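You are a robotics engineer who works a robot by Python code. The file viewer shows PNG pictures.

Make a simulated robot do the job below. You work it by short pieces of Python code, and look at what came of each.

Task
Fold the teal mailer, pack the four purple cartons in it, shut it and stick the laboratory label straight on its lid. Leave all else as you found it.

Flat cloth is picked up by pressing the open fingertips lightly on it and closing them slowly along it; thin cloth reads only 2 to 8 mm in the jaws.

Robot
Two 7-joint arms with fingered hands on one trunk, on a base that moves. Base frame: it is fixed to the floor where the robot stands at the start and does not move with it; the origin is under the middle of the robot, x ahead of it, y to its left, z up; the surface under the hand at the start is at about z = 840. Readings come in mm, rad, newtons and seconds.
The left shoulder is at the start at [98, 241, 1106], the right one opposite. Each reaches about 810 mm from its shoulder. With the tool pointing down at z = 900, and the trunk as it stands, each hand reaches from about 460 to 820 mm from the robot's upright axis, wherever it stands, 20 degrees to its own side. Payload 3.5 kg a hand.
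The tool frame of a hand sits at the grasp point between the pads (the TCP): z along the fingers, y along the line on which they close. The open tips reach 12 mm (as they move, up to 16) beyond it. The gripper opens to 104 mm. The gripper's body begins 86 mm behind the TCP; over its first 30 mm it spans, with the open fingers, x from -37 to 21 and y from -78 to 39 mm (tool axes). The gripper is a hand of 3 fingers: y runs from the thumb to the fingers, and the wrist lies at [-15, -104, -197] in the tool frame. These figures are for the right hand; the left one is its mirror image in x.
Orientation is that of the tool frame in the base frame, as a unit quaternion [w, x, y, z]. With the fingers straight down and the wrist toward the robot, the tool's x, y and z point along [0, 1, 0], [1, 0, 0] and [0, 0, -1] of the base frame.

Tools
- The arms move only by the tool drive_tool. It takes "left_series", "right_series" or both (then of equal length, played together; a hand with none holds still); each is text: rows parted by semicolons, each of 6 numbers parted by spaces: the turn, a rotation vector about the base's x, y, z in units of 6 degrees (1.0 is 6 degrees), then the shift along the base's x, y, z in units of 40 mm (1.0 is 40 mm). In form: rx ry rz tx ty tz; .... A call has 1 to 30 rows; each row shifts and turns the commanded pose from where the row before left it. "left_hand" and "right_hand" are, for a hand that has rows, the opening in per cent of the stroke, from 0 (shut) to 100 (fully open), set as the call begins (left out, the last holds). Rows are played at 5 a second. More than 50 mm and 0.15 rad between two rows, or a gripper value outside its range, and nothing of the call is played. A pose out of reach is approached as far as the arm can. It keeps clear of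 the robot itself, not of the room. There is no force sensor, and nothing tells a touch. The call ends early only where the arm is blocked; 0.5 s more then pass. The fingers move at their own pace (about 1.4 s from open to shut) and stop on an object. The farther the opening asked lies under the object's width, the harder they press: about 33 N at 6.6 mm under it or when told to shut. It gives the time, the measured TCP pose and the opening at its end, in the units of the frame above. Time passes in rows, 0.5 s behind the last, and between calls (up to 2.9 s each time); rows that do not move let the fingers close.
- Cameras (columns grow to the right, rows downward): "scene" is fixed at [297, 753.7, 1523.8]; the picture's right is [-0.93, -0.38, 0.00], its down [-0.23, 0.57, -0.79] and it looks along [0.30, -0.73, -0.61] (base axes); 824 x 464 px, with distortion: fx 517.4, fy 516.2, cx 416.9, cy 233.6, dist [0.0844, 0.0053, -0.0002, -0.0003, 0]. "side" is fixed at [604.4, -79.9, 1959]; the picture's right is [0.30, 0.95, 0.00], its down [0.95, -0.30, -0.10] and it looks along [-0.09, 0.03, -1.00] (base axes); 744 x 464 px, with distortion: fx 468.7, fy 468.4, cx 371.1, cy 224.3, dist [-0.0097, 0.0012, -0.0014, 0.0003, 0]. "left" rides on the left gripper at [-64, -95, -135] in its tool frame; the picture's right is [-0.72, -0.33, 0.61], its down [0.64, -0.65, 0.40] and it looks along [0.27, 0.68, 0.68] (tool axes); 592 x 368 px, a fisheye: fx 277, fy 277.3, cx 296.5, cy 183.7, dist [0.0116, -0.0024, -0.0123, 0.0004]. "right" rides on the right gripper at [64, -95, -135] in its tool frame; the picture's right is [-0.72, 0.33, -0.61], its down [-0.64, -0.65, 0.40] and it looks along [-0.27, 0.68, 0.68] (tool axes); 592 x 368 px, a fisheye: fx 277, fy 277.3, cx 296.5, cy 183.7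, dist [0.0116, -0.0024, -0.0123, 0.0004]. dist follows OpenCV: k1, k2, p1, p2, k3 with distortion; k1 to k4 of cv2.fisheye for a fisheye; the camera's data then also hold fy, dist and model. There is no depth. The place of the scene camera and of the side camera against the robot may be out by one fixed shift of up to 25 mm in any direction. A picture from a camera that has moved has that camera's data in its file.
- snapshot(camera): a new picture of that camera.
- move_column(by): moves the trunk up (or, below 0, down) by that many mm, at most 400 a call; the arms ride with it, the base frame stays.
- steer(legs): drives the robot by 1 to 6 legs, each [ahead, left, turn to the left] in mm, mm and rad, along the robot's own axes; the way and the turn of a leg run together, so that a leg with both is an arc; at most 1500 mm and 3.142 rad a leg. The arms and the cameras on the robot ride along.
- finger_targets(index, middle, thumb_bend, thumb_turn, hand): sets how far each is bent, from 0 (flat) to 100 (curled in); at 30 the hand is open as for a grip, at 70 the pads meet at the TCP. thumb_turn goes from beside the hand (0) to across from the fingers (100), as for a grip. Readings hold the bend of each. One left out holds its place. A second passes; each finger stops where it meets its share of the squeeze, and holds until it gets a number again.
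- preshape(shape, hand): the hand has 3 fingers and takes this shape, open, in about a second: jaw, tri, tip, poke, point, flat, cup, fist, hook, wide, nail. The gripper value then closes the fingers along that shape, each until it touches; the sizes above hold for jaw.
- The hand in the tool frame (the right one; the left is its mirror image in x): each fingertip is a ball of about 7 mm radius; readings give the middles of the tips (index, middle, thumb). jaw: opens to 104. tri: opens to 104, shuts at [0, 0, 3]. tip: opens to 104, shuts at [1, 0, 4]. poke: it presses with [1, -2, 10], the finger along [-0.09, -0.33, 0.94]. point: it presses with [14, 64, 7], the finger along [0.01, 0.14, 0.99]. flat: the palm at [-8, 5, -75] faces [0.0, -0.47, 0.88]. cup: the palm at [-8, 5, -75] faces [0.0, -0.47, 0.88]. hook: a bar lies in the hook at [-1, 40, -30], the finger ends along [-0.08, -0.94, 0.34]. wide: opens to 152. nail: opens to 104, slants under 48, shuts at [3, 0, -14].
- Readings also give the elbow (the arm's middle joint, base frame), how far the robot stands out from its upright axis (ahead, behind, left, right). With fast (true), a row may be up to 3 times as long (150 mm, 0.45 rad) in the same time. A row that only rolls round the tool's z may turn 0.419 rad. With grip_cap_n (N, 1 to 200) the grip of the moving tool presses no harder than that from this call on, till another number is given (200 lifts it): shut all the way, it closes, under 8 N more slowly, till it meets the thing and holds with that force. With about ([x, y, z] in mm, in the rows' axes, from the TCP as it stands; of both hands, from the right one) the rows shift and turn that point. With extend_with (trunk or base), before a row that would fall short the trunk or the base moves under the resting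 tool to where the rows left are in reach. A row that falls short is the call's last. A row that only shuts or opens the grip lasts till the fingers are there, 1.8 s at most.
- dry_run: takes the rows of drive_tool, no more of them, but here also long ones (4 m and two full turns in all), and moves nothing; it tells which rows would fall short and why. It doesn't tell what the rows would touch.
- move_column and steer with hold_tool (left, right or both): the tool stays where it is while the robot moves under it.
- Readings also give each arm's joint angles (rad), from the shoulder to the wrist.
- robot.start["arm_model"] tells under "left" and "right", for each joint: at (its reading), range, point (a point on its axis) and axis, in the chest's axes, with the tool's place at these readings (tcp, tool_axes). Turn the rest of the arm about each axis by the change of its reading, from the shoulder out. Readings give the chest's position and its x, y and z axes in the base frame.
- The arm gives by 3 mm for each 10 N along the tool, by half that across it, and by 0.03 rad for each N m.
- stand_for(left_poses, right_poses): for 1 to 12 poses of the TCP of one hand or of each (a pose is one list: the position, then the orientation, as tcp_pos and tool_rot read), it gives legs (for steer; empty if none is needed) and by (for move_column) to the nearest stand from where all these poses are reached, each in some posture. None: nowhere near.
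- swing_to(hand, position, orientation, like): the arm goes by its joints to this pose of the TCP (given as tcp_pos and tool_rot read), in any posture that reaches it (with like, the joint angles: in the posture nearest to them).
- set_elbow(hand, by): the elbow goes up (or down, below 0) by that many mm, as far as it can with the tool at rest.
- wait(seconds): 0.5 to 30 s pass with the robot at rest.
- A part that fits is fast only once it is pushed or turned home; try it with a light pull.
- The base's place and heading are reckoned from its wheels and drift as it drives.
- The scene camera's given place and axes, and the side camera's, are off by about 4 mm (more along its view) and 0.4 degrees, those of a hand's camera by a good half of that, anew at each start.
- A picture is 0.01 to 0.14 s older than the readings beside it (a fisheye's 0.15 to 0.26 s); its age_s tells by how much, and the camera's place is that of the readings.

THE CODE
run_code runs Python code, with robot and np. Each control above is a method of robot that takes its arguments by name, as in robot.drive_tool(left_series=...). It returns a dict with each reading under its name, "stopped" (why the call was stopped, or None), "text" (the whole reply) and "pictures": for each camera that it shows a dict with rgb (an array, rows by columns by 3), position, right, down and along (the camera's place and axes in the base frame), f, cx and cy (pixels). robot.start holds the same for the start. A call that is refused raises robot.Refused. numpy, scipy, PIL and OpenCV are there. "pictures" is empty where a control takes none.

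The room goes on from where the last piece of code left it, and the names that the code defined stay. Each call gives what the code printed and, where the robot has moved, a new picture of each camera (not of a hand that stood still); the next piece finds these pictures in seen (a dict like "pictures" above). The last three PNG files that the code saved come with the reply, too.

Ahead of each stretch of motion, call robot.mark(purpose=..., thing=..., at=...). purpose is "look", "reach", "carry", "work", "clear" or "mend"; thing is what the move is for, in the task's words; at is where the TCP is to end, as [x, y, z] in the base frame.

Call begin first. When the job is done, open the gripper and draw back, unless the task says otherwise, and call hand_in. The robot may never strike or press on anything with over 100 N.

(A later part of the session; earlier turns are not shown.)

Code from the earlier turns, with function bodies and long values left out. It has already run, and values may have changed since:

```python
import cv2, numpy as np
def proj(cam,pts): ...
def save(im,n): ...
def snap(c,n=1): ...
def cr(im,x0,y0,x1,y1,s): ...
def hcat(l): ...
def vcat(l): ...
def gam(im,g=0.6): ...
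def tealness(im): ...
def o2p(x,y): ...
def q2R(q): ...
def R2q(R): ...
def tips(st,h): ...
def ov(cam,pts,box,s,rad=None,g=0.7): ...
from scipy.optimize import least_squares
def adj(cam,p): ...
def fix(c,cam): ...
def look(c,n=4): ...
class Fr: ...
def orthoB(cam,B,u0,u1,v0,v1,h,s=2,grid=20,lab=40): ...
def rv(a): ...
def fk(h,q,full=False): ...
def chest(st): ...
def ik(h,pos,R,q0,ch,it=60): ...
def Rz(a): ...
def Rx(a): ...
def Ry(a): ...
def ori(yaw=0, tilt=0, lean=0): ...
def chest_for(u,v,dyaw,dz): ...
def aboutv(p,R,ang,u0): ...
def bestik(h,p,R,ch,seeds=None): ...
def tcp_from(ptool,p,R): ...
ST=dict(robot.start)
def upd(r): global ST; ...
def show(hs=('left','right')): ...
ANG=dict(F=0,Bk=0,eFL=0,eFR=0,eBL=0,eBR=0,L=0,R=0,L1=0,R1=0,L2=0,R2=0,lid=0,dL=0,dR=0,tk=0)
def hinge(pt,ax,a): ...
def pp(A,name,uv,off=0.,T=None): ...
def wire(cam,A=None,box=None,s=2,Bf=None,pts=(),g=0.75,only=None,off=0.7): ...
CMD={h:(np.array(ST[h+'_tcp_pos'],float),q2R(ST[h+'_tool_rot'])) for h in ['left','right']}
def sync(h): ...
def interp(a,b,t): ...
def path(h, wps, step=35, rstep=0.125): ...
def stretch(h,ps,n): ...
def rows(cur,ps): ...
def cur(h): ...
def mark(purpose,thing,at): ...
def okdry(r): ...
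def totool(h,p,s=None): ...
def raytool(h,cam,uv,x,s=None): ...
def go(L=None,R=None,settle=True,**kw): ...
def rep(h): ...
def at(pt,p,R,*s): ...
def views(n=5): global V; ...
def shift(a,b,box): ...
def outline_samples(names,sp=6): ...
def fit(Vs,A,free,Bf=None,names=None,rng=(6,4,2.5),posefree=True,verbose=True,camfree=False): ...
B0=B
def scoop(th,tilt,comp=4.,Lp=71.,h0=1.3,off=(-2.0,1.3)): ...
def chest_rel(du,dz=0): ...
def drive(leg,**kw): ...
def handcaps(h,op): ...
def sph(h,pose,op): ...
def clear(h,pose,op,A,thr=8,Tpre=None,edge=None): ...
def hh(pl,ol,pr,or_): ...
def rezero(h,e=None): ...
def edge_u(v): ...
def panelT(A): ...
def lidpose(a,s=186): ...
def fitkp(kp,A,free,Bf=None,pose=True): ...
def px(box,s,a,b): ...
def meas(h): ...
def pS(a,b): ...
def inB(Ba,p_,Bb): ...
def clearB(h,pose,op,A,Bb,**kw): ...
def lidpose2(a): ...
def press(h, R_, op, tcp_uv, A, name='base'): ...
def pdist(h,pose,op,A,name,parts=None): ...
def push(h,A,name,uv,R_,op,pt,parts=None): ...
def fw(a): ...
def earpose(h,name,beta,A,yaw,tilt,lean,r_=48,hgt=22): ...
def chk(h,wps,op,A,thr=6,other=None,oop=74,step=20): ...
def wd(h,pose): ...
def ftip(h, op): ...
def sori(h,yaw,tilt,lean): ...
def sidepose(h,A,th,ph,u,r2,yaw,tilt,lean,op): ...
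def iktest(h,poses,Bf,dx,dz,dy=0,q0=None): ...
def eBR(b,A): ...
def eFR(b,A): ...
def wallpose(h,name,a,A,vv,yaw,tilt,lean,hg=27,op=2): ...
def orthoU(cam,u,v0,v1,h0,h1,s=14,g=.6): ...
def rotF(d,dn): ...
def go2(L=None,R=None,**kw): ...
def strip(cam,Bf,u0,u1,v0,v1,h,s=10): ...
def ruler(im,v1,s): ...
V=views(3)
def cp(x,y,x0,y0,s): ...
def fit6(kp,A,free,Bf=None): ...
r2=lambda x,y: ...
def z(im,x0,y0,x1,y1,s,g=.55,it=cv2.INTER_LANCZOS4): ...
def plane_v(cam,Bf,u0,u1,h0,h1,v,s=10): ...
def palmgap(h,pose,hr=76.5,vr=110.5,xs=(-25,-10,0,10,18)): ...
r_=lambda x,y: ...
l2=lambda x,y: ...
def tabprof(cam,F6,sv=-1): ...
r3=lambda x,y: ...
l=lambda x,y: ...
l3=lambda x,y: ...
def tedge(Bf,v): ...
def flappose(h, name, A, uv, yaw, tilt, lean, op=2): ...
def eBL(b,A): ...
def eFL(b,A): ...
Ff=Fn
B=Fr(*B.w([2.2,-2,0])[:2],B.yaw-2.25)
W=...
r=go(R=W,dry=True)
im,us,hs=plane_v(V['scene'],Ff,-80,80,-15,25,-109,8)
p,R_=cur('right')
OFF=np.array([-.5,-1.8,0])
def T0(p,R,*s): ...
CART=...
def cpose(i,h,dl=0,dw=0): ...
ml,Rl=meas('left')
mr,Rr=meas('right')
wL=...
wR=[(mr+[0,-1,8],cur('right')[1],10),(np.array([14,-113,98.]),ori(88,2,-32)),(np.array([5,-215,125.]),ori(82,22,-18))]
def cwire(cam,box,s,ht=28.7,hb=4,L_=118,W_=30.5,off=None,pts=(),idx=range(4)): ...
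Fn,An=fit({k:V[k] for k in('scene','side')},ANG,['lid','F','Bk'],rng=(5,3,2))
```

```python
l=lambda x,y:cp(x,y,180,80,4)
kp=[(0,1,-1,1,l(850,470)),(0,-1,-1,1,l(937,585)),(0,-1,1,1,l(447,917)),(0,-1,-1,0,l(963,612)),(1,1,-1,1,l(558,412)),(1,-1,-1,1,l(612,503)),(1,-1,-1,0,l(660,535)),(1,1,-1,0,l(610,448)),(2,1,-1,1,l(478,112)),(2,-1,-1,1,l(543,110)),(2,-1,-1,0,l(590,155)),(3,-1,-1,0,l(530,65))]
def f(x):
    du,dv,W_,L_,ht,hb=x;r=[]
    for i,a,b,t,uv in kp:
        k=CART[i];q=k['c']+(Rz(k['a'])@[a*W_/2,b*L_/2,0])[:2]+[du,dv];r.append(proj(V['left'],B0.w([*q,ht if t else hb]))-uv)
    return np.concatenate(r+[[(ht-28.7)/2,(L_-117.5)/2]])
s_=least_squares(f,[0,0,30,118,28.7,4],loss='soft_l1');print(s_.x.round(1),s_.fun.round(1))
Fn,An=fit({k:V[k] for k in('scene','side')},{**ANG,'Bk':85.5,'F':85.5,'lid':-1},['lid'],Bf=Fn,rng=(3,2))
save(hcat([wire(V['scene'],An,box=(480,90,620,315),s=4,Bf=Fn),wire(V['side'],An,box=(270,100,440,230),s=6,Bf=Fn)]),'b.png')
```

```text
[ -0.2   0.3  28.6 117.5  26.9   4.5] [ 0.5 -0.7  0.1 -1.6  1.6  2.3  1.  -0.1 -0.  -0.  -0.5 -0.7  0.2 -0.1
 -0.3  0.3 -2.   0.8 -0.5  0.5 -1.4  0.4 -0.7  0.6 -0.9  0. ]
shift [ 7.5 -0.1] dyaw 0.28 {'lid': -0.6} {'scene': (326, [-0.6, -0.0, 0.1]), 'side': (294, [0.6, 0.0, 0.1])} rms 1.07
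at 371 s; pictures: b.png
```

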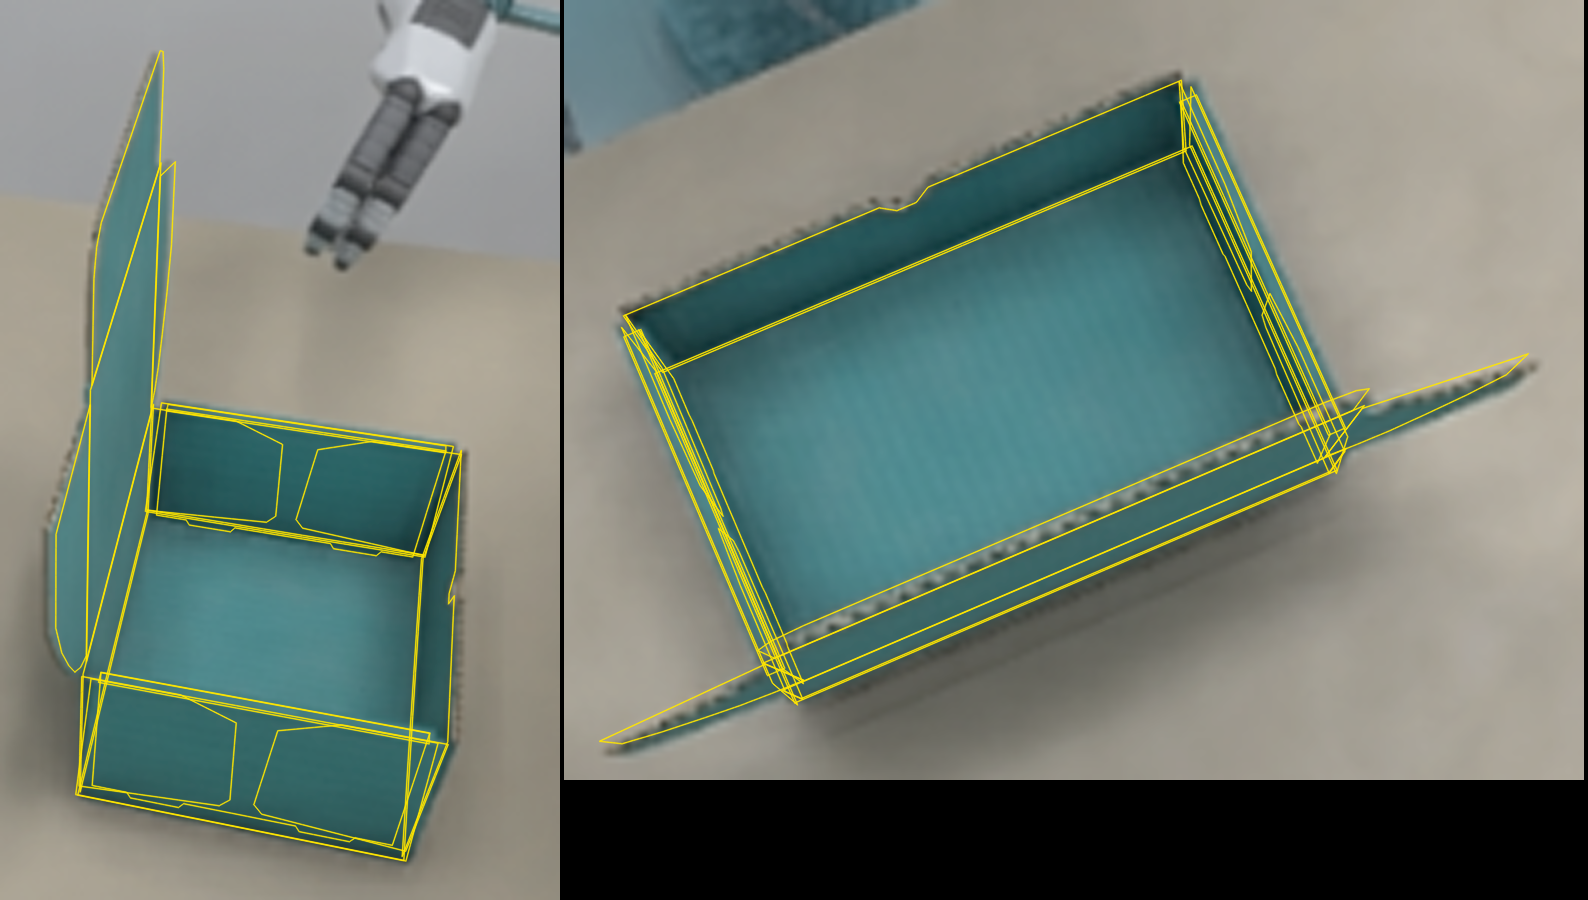

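```python
B=Fr(Fn.o[0]-.5,Fn.o[1]-1.5,Fn.yaw);ANG.update(Bk=85.5,F=85.5,lid=-1.5,R1=90,R2=90);OFF=np.array([0,0.,0])
def err(h): return B.R.T@(np.array(ST[h+'_tcp_pos'])-CMD[h][0])
def pick(i,dl=0,dw=0,hg=21,op=36):
    e=err('left')*[1,1,0];g=cpose(i,hg,dl,dw);g=(g[0]-e*.8,g[1])
    mark('reach','purple carton',g[0])
    go(L=[(g[0]+[0,0,24],g[1],22),(*g,12)],lh=op,hold=1,quiet=True)
    m=B0.l(ST['left_tcp_pos']);d=Rz(-CART[i]['a'])@(m-[*CART[i]['c'],0]);print('at grasp: across,along,h',d.round(1))
    assert abs(err('left')[2])<3.5
    go(L=[g,g],lh=0,hold=0,quiet=True,grip_cap_n=12);print('opening',ST['left_opening'],ST['left_fingertips'])
    d=Rz(-CART[i]['a'])@(B0.l(ST['left_tcp_pos'])-[*CART[i]['c'],0])
    return g,d
g,d=pick(0)
mark('carry','purple carton',[5,-27,20])
go(L=[(g[0]+[0,0,18],g[1],9),(g[0]+[0,-12,55],g[1],20)],hold=0)
V['left']=look('left',4);save(z(V['left']['rgb'],160,60,540,368,3,.8),'a.png')
```

```text
at grasp: across,along,h [-2.   0.2 19.9]
opening 25.6 [[-6.5, 18.7, 3.9], [10.8, 19.2, 3.9], [-0.2, -20.8, 3.0]]
left err [ 2.4 -0.3  2.3] [-0.5  0.2 -0.3] fkerr [ 3.2 -1.6  3. ] ft [[-6.5, 18.7, 3.9], [10.8, 19.2, 3.9], [-0.2, -20.8, 3.0]]
left tcp [-42.6 461.1  78.3] open 25.8 tips [[-23.5, 456.0, 74.4], [-24.3, 473.3, 74.2], [-63.3, 459.3, 75.4]] q [0.386, 1.894, -0.855, 2.213, 0.738, -0.469, 1.155]
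at 375 s; pictures: scene, left, side, a.png
```

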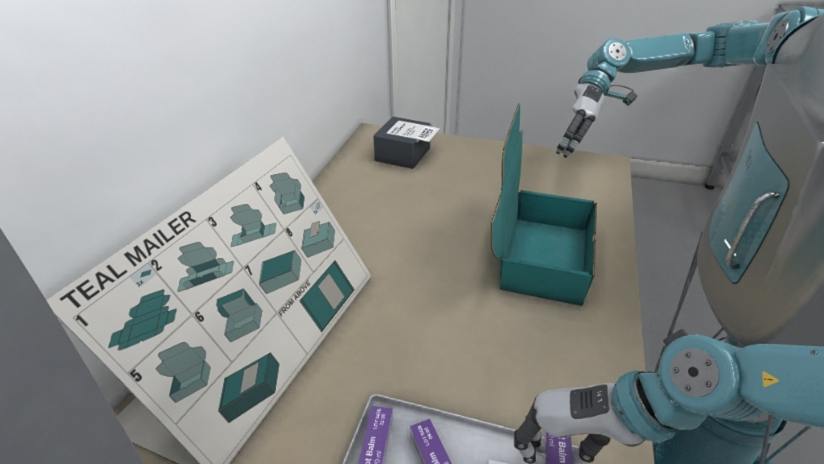

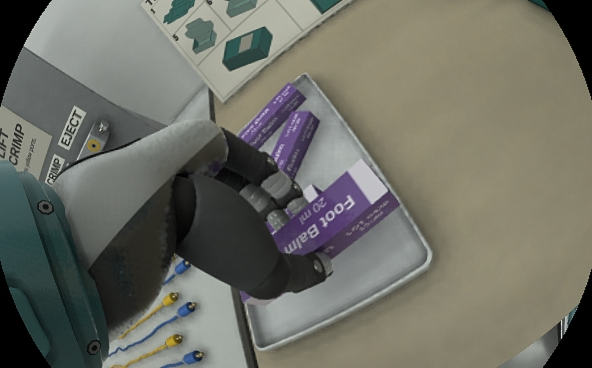

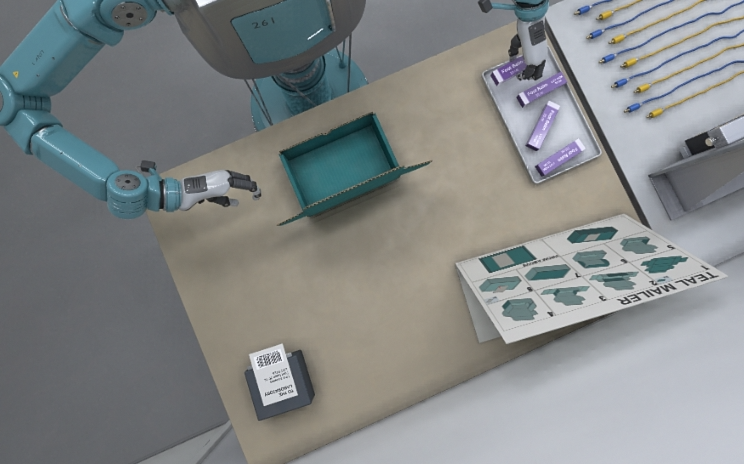

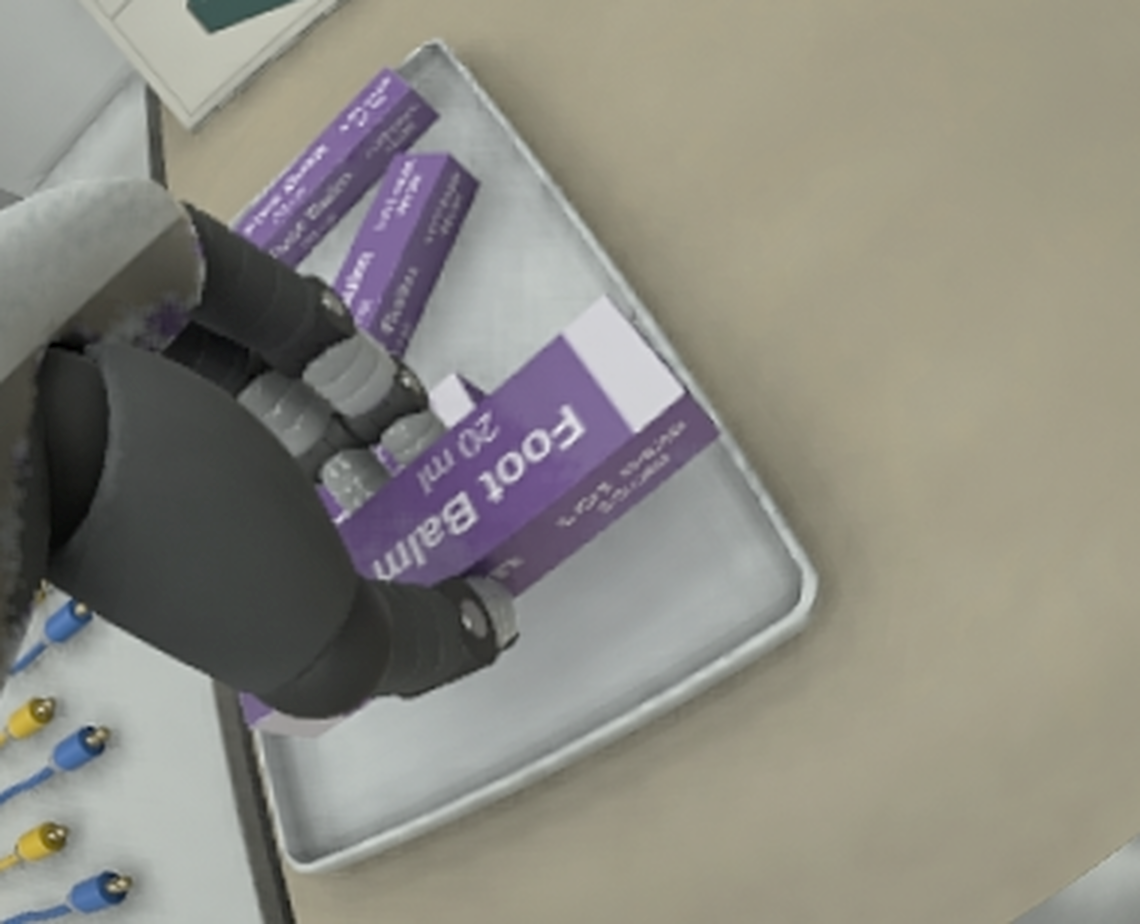

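```python
def place(v,h,u=4.,dl=0,op=34,a0=0):
    R_=ori(-90,0,0);tg=np.array([u+dl,v,h])
    mark('carry','purple carton',tg)
    p,_=cur('left');mid=np.array([.5*(p[0]+u)+5,.48*(p[1]+v),118.])
    W=[(mid,ori((a0-90)/2-6,0,0),42),(np.array([u+dl,v+30,112.]),ori(-88,0,0),38),(np.array([u+dl,v,h+72]),R_,22)]
    go(L=W,hold=0,quiet=True)
    e=err('left')*[1,1,0]*.6;t=tg-e
    go(L=[(t+[0,0,16],R_,24),(t,R_,8)],hold=1,quiet=True);print('placed at',meas('left')[0].round(1),'err',err('left').round(1))
    mark('clear','purple carton',t+[0,0,85])
    go(L=[(t,R_),(t,R_)],lh=op,hold=0,quiet=True)
    return t,R_
def leave(t,R_,nxt,a1):
    up=np.array([t[0],t[1],t[2]+20]);up2=np.array([t[0],t[1]+6,102.])
    mid=np.array([.5*(t[0]+nxt[0][0])+5,.48*(t[1]+nxt[0][1]),118.])
    mark('reach','purple carton',nxt[0])
    go(L=[(up,R_,12),(up2,R_,32),(mid,ori((a1-90)/2-6,0,0),45),(*nxt,42)],hold=1,quiet=True)
r=go(L=[(np.array([-15,210,118.]),ori(-49,0,0)),(np.array([4,3,112.]),ori(-88,0,0)),(np.array([4,-27,19.5]),ori(-90,0,0))],dry=True)
assert 'every row is in reach' in r['text']
t,R_=place(-27,19.5,a0=4)
leave(t,R_,cpose(1,75),4)
views(4)
save(hcat([z(V['side']['rgb'],270,100,440,230,5,.7),cwire(V['left'],(200,80,500,330),3,ht=27.5,W_=28.6,L_=117.5,pts=tips(ST,'left'),idx=(1,2,3))]),'a.png')
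```

```text
dry 17 rows: every row is in reach
left fingertips at the last pose, as now bent (base frame): [[371.0, -133.0, 856.0], [388.0, -132.0, 856.0], [373.0, -93.0, 857.0]]
placed at [  6.5 -28.1  19.1] err [ 2.5 -3.9 -0.4]
at 385 s; pictures: scene, left, side, a.png
```

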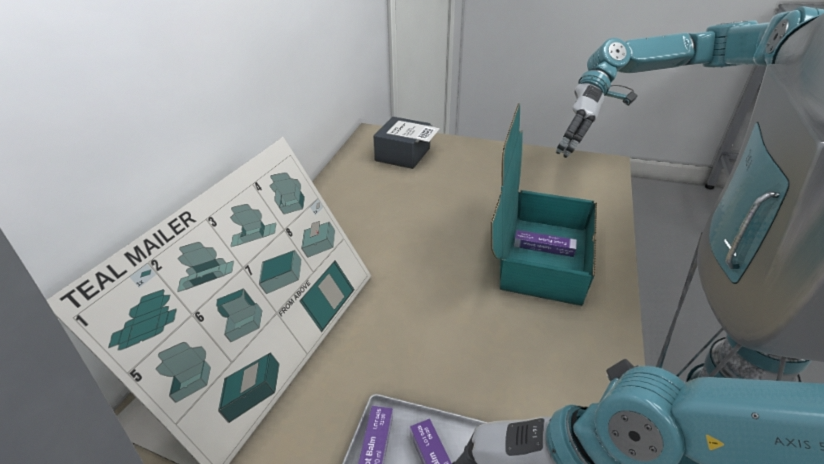

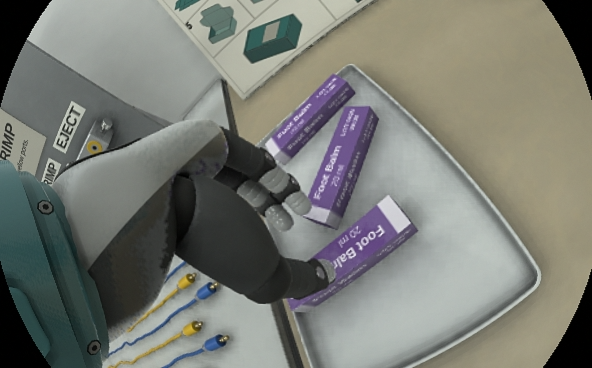

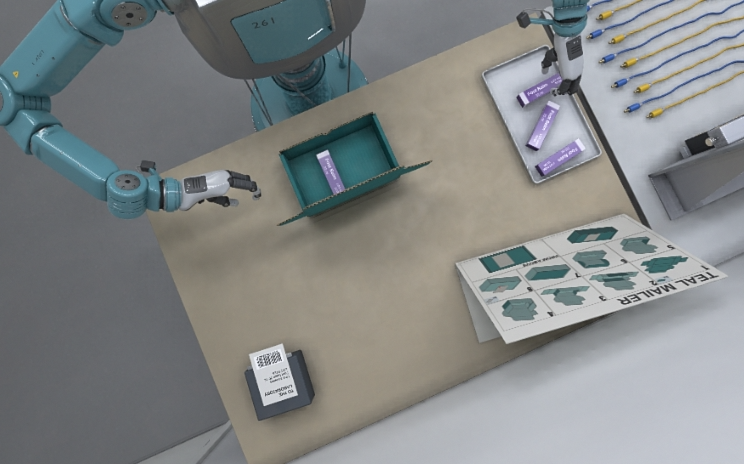

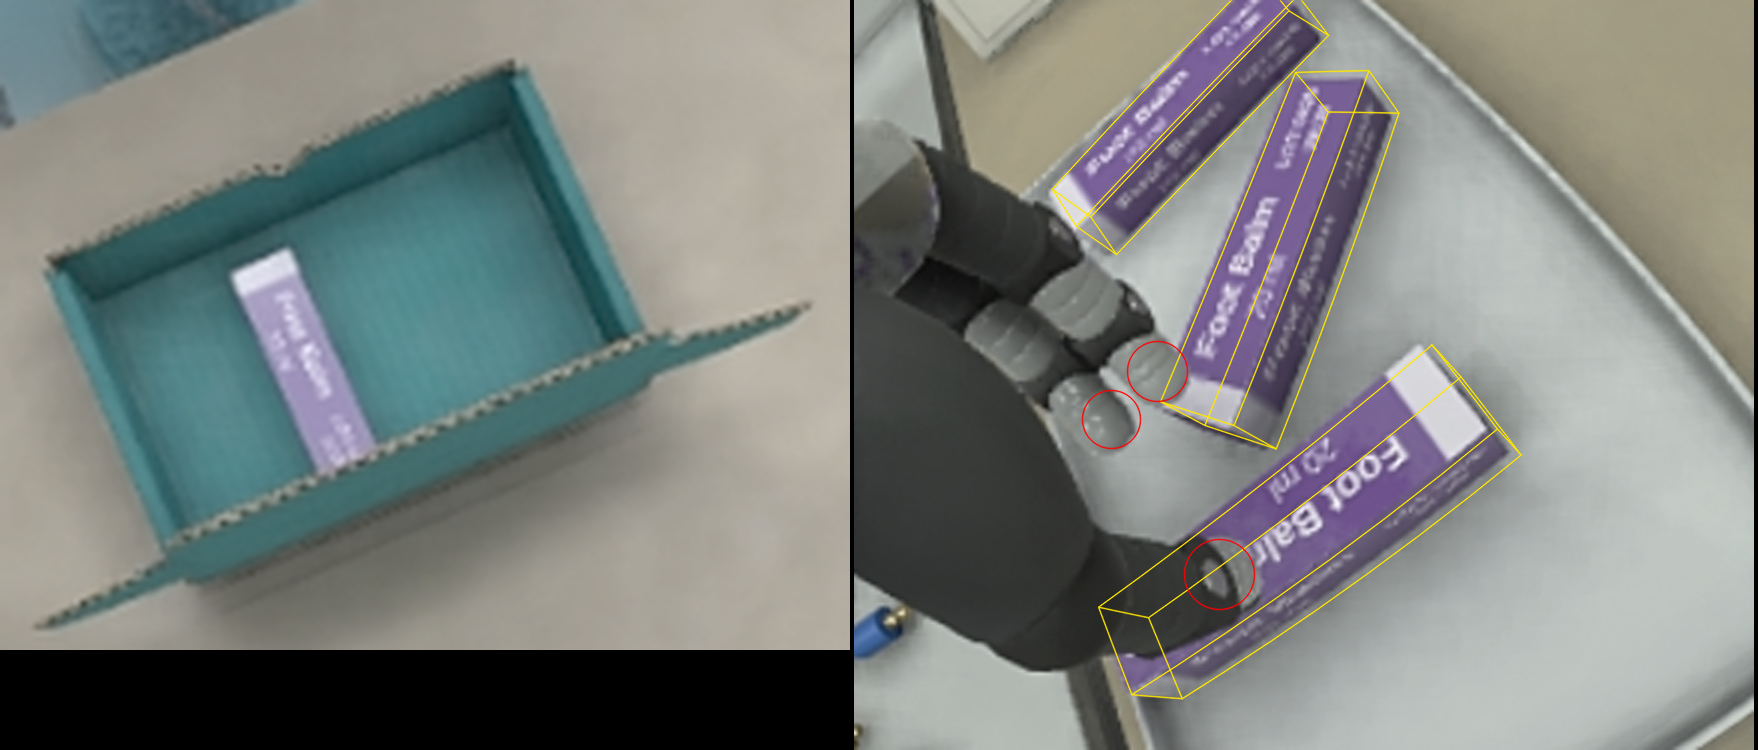

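```python
g,d=pick(1,dl=8,dw=-.5,op=35)
assert 22<ST['left_opening']<31
mark('carry','purple carton',[12,27,20])
go(L=[(g[0]+[0,0,18],g[1],9),(g[0]+[0,-14,55],g[1],20)],hold=0,quiet=True);print(ST['left_opening'])
t,R_=place(27,19.5,u=3,dl=d[1],a0=4)
leave(t,R_,cpose(2,75),39)
views(4)
save(hcat([z(V['side']['rgb'],270,100,440,230,5,.7),cwire(V['left'],(200,80,500,330),3,ht=27.5,W_=28.6,L_=117.5,pts=tips(ST,'left'),idx=(2,3))]),'a.png')
save(hcat([orthoB(V['side'],B,-90,90,-130,130,26,s=3),orthoB(V['scene'],B,-90,90,-130,130,26,s=3)]),'b.png')
```

```text
at grasp: across,along,h [-1.8  8.3 22.2]
opening 25.5 [[-6.2, 18.7, 4.0], [10.9, 20.4, 3.8], [0.7, -20.0, 2.8]]
24.6
placed at [11.6 27.2 25. ] err [ 2.7 -2.   5.5]
at 401 s; pictures: scene, left, side, a.png, b.png
```

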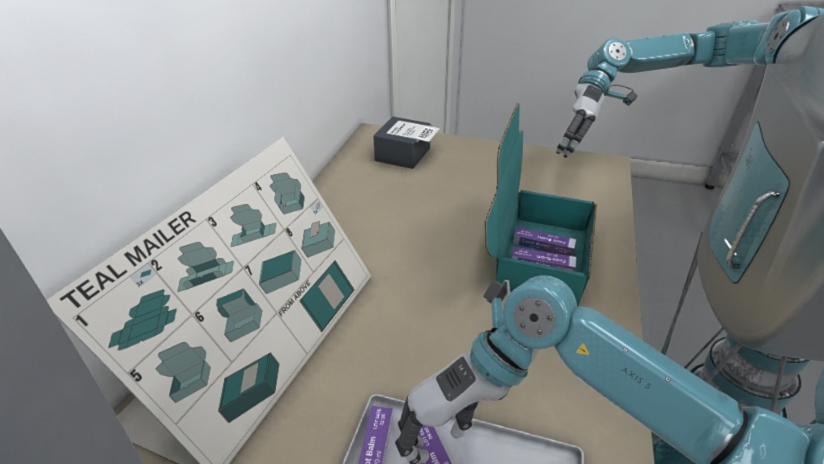

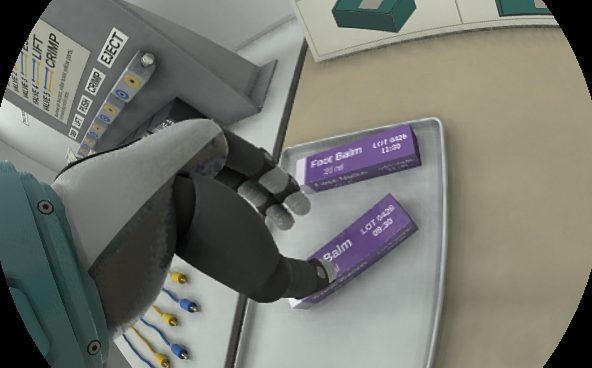

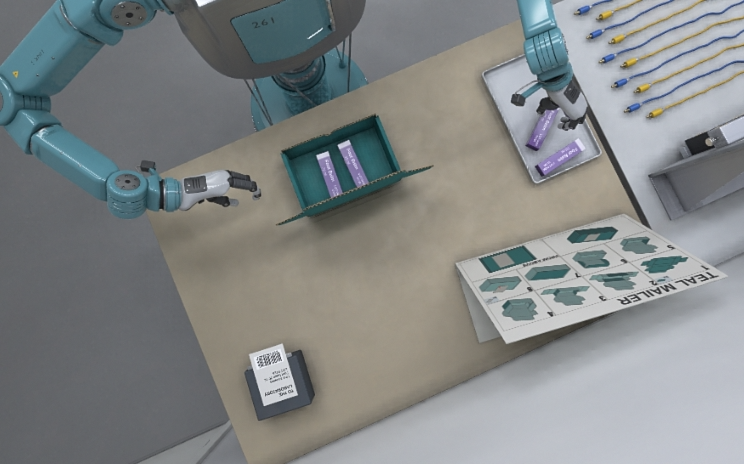

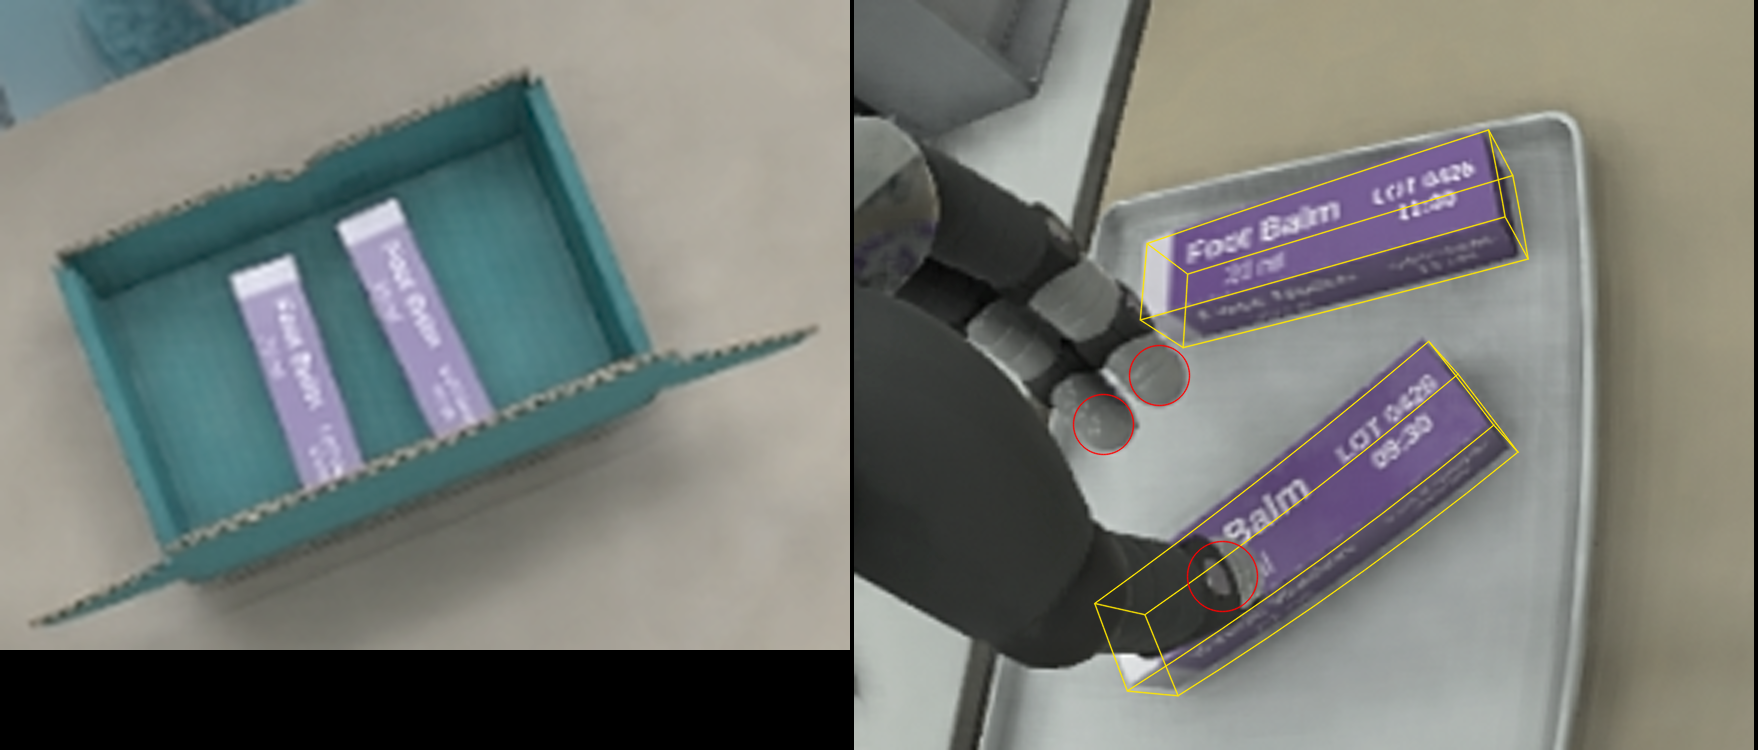

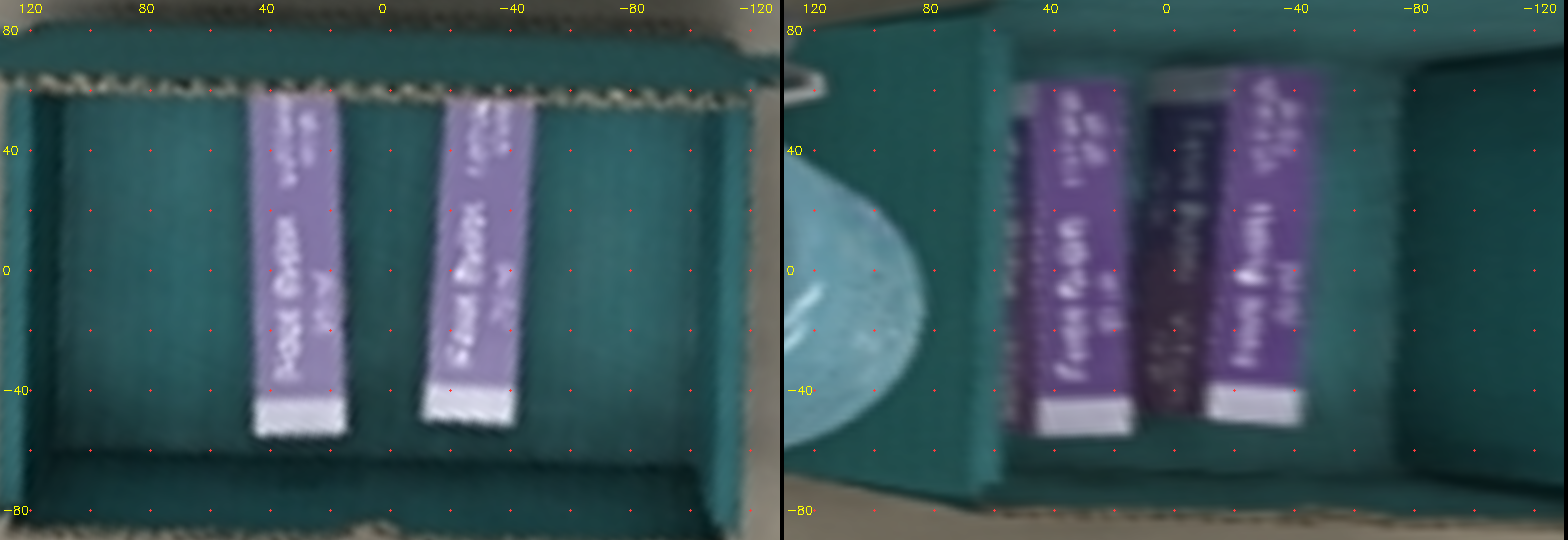

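```python
Fn,An=fit({k:V[k] for k in('scene','side')},ANG,['lid'],rng=(4,3,2))
def place(v,h,u=4.,dl=0,op=34,a0=0,yw=-90):
    R_=ori(yw,0,0);tg=np.array([u+dl,v,h])
    mark('carry','purple carton',tg)
    p,_=cur('left');mid=np.array([.5*(p[0]+u)-15,.48*(p[1]+v),120.])
    W=[(mid,ori((a0+yw)/2-6,0,0),42),(np.array([u+dl,v+30,116.]),ori(yw+3,0,0),38),(np.array([u+dl,v,max(h+50,96)]),R_,22)]
    r=go(L=W+[(tg,R_)],dry=True);assert 'every row is in reach' in r['text']
    go(L=W,hold=0,quiet=True)
    e=err('left')*[1,1,0]*.6;t=tg-e-[1.2,-.8,0]
    go(L=[(t+[0,0,14],R_,20),(t,R_,7)],hold=1,quiet=True);print('placed at',meas('left')[0].round(1),'err',err('left').round(1))
    mark('clear','purple carton',t+[0,0,60])
    go(L=[(t,R_),(t,R_)],lh=op,hold=0,quiet=True)
    return t,R_
g,d=pick(2,dw=1,op=36)
assert 22<ST['left_opening']<31
mark('carry','purple carton',[6,-31,43])
go(L=[(g[0]+[0,0,18],g[1],9),(g[0]+[-6,-14,58],g[1],20)],hold=0,quiet=True);print(ST['left_opening'])
t,R_=place(-31.5,d[2]+22.3,u=6,dl=d[1],a0=39,yw=-94)
leave(t,R_,cpose(3,75,dl=6),8)
views(4)
save(hcat([z(V['side']['rgb'],270,100,440,230,5,.7),cwire(V['left'],(200,80,500,330),3,ht=27.5,W_=28.6,L_=117.5,pts=tips(ST,'left'),idx=(3,))]),'a.png')
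save(hcat([orthoB(V['side'],B,-90,90,-130,130,38,s=3),orthoB(V['scene'],B,-90,90,-130,130,38,s=3)]),'b.png')
```

```text
shift [4.4 3. ] dyaw -1.81 {'lid': -1.0} {'scene': (258, [-0.6, -0.0, 0.1]), 'side': (321, [0.6, 0.0, 0.1])} rms 1.15
at grasp: across,along,h [ 1.1  0.3 22.7]
opening 26.1 [[-4.6, 19.8, 4.2], [11.2, 20.1, 3.7], [0.6, -19.6, 3.1]]
26.1
dry 24 rows: every row is in reach
left fingertips at the last pose, as now bent (base frame): [[373.0, -138.0, 882.0], [389.0, -137.0, 882.0], [377.0, -98.0, 883.0]]
placed at [  7.  -31.6  46.7] err [ 1.5 -1.7  1.7]
at 418 s; pictures: scene, left, side, a.png, b.png
```

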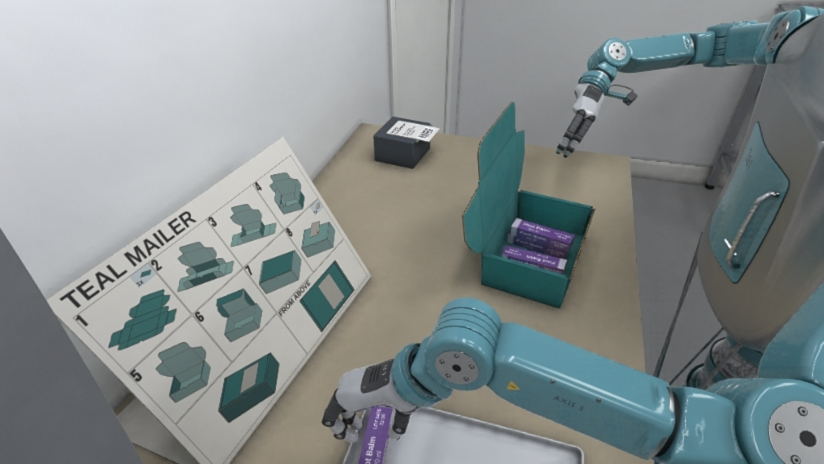

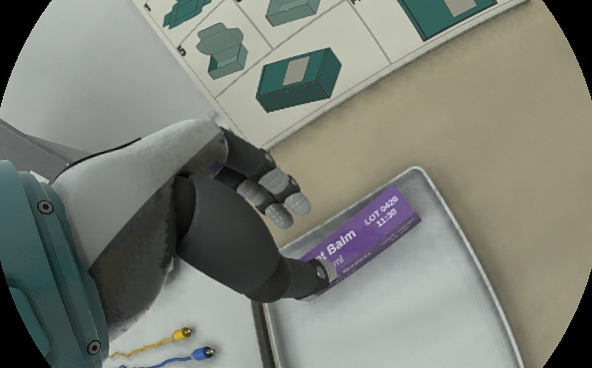

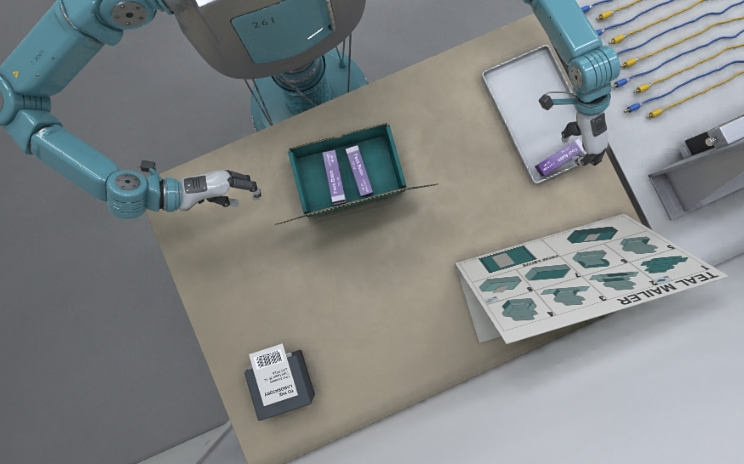

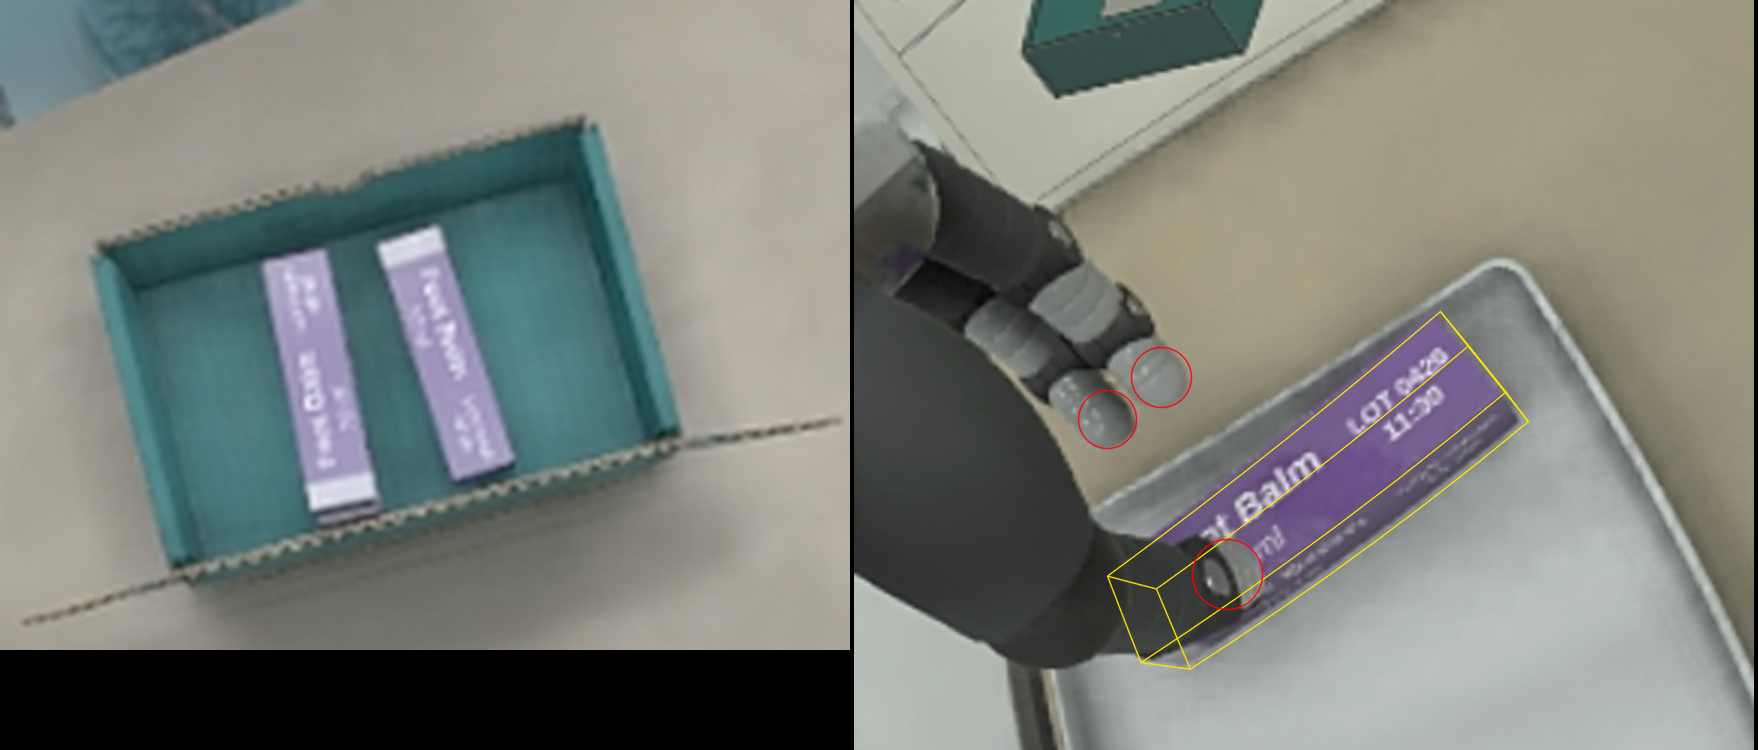

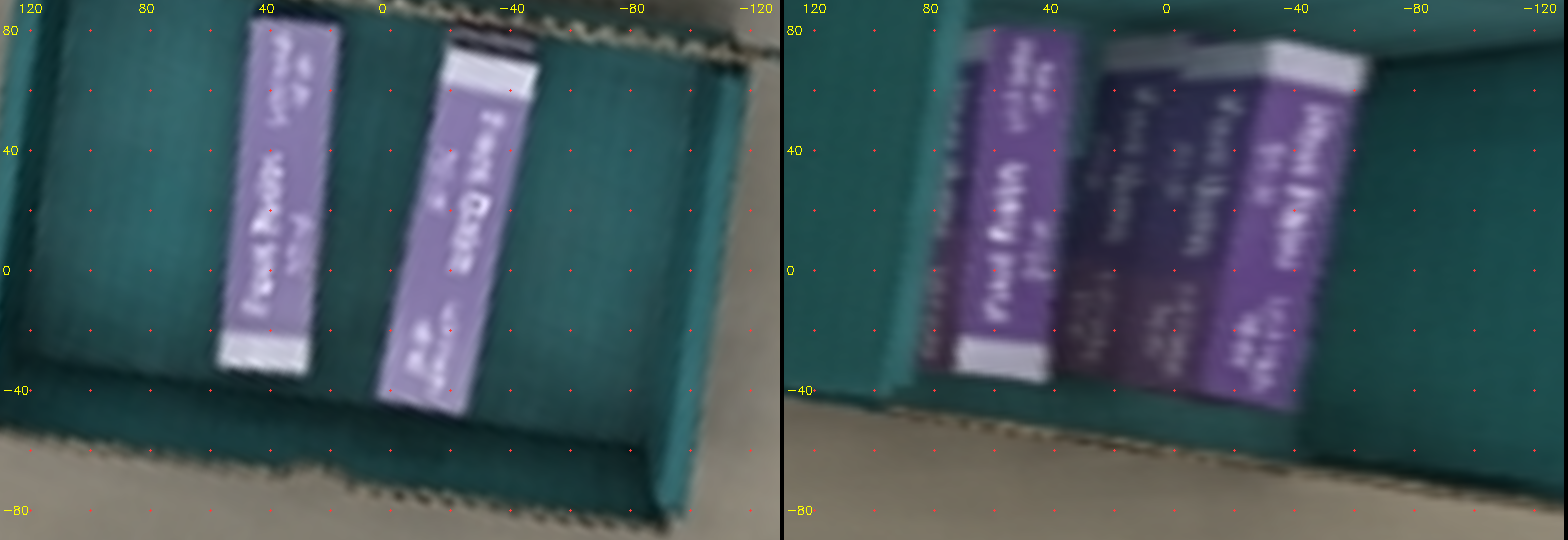

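```python
Bt=Fr(*B.w([18,10,0])[:2],B.yaw-9.5)
Fn,An=fit({k:V[k] for k in('scene','side')},ANG,['lid','dL'],Bf=Bt,rng=(8,5,3,2))
# how close was the last way out (old box pose)?
c0=dict(CMD);nx=cpose(3,75,dl=6);CMD['left']=(B.w([6,-25,102]),B.R@ori(-94,0,0));chk('left',[(np.array([.5*(6+nx[0][0])+5,.48*(-31+nx[0][1]),118.]),ori(-47,0,0)),nx],36,ANG,5);CMD.update(c0)
B=Fr(Fn.o[0]-.5,Fn.o[1]-1.5,Fn.yaw);ANG.update(lid=An['lid']-.7,dL=An['dL']);print(B.yaw,B0.l(B.o))
save(hcat([orthoB(V['side'],B,-90,90,-130,130,26,s=3),orthoB(V['side'],B,-90,90,-130,130,50,s=3)]),'b.png')
save(hcat([wire(V['scene'],An,box=(440,90,620,315),s=3.5,Bf=Fn),wire(V['side'],An,box=(260,100,450,240),s=5,Bf=Fn)]),'a.png')
```

```text
shift [17.6 11.2] dyaw -8.07 {'lid': -2.8, 'dL': -6.8} {'scene': (354, [1.5, -0.0, 1.1]), 'side': (260, [-1.5, 0.0, 0.1])} rms 1.28
chk 29 {'lid': (('palm', -11.7, 'in'), [59.0, 116.0, 111.0]), 'tk': (('palm', -2.5, 'in'), [59.0, 116.0, 111.0]), 'dL': (('palm', -16.9, 'out'), [66.0, 134.0, 112.0])}
-2.3297040662871646 [-137.91246481   77.83704799    0.        ]
at 418 s; pictures: b.png, a.png
```

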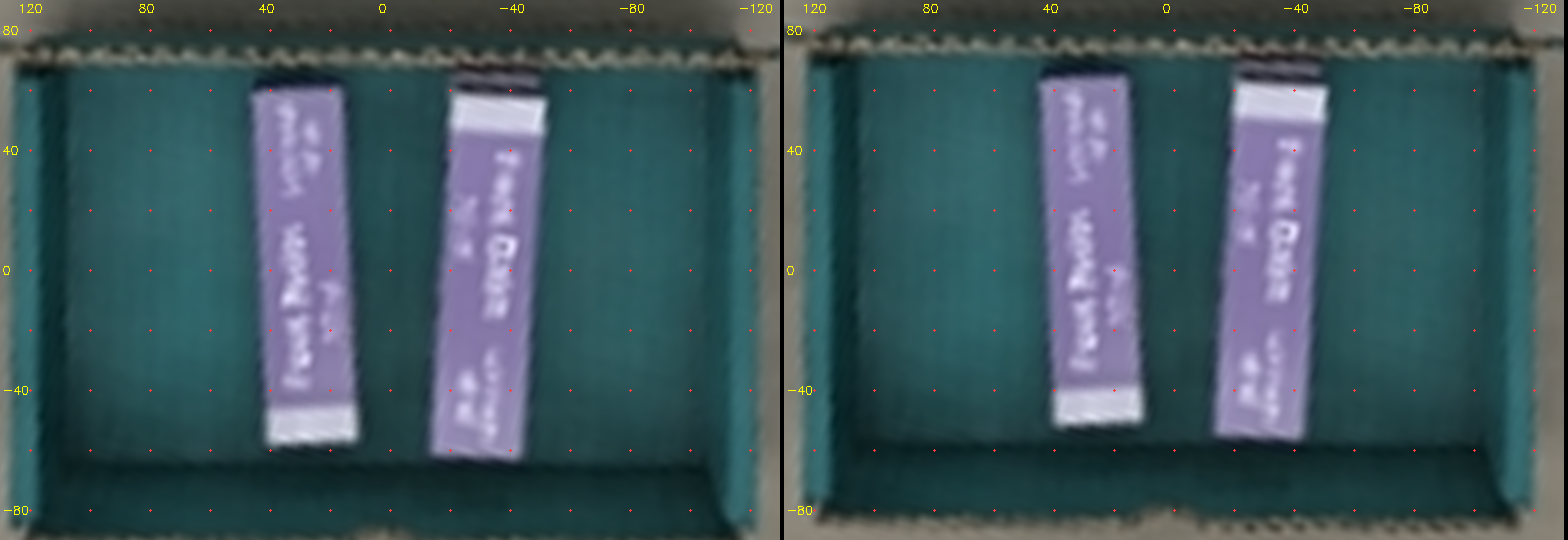

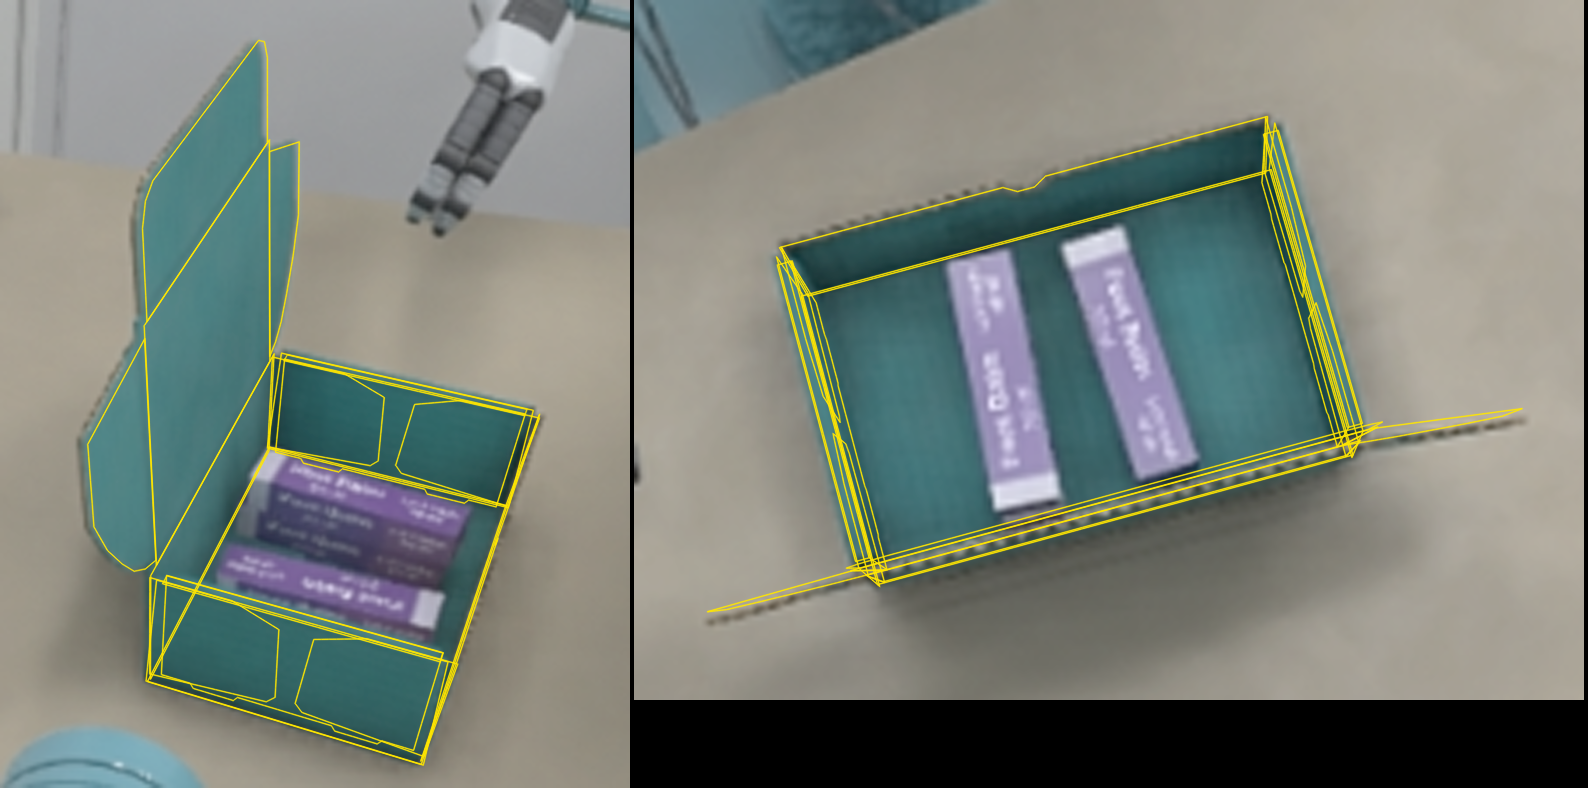

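```python
import inspect
EDGE=-200
views(4)
save(hcat([cr(V['scene']['rgb'],0,0,824,464,1),cr(V['side']['rgb'],0,0,744,464,1)]),'a.png') if False else None
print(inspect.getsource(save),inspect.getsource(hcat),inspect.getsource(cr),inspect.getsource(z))
print(cur('left'),cur('right'))
```

```text
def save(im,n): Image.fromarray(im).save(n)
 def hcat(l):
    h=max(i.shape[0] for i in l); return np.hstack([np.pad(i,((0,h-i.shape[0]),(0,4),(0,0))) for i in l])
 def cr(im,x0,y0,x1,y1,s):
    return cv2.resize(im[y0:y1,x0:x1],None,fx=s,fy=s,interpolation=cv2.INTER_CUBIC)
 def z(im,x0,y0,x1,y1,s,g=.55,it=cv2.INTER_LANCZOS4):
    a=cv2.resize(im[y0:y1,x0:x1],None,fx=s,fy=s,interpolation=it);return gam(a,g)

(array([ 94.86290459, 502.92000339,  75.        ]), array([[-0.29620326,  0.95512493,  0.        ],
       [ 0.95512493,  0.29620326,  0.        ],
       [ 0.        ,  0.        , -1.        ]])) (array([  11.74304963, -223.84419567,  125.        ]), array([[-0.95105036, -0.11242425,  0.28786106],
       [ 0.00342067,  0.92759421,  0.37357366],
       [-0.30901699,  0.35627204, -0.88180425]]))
at 418 s; pictures: none, as the robot has not moved
```

```python
save(hcat([wire(V['scene'],box=(200,60,700,400),s=2),wire(V['side'],box=(150,20,600,360),s=2)]),'a.png')
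save(hcat([cwire(V['left'],(0,0,592,368),2,idx=[3]),gam(cr(V['right']['rgb'],0,0,592,368,1.4),.8)]),'b.png')
save(hcat([V['scene']['rgb'],V['side']['rgb']]),'c.png')
```

```text
at 418 s; pictures: a.png, c.png
```

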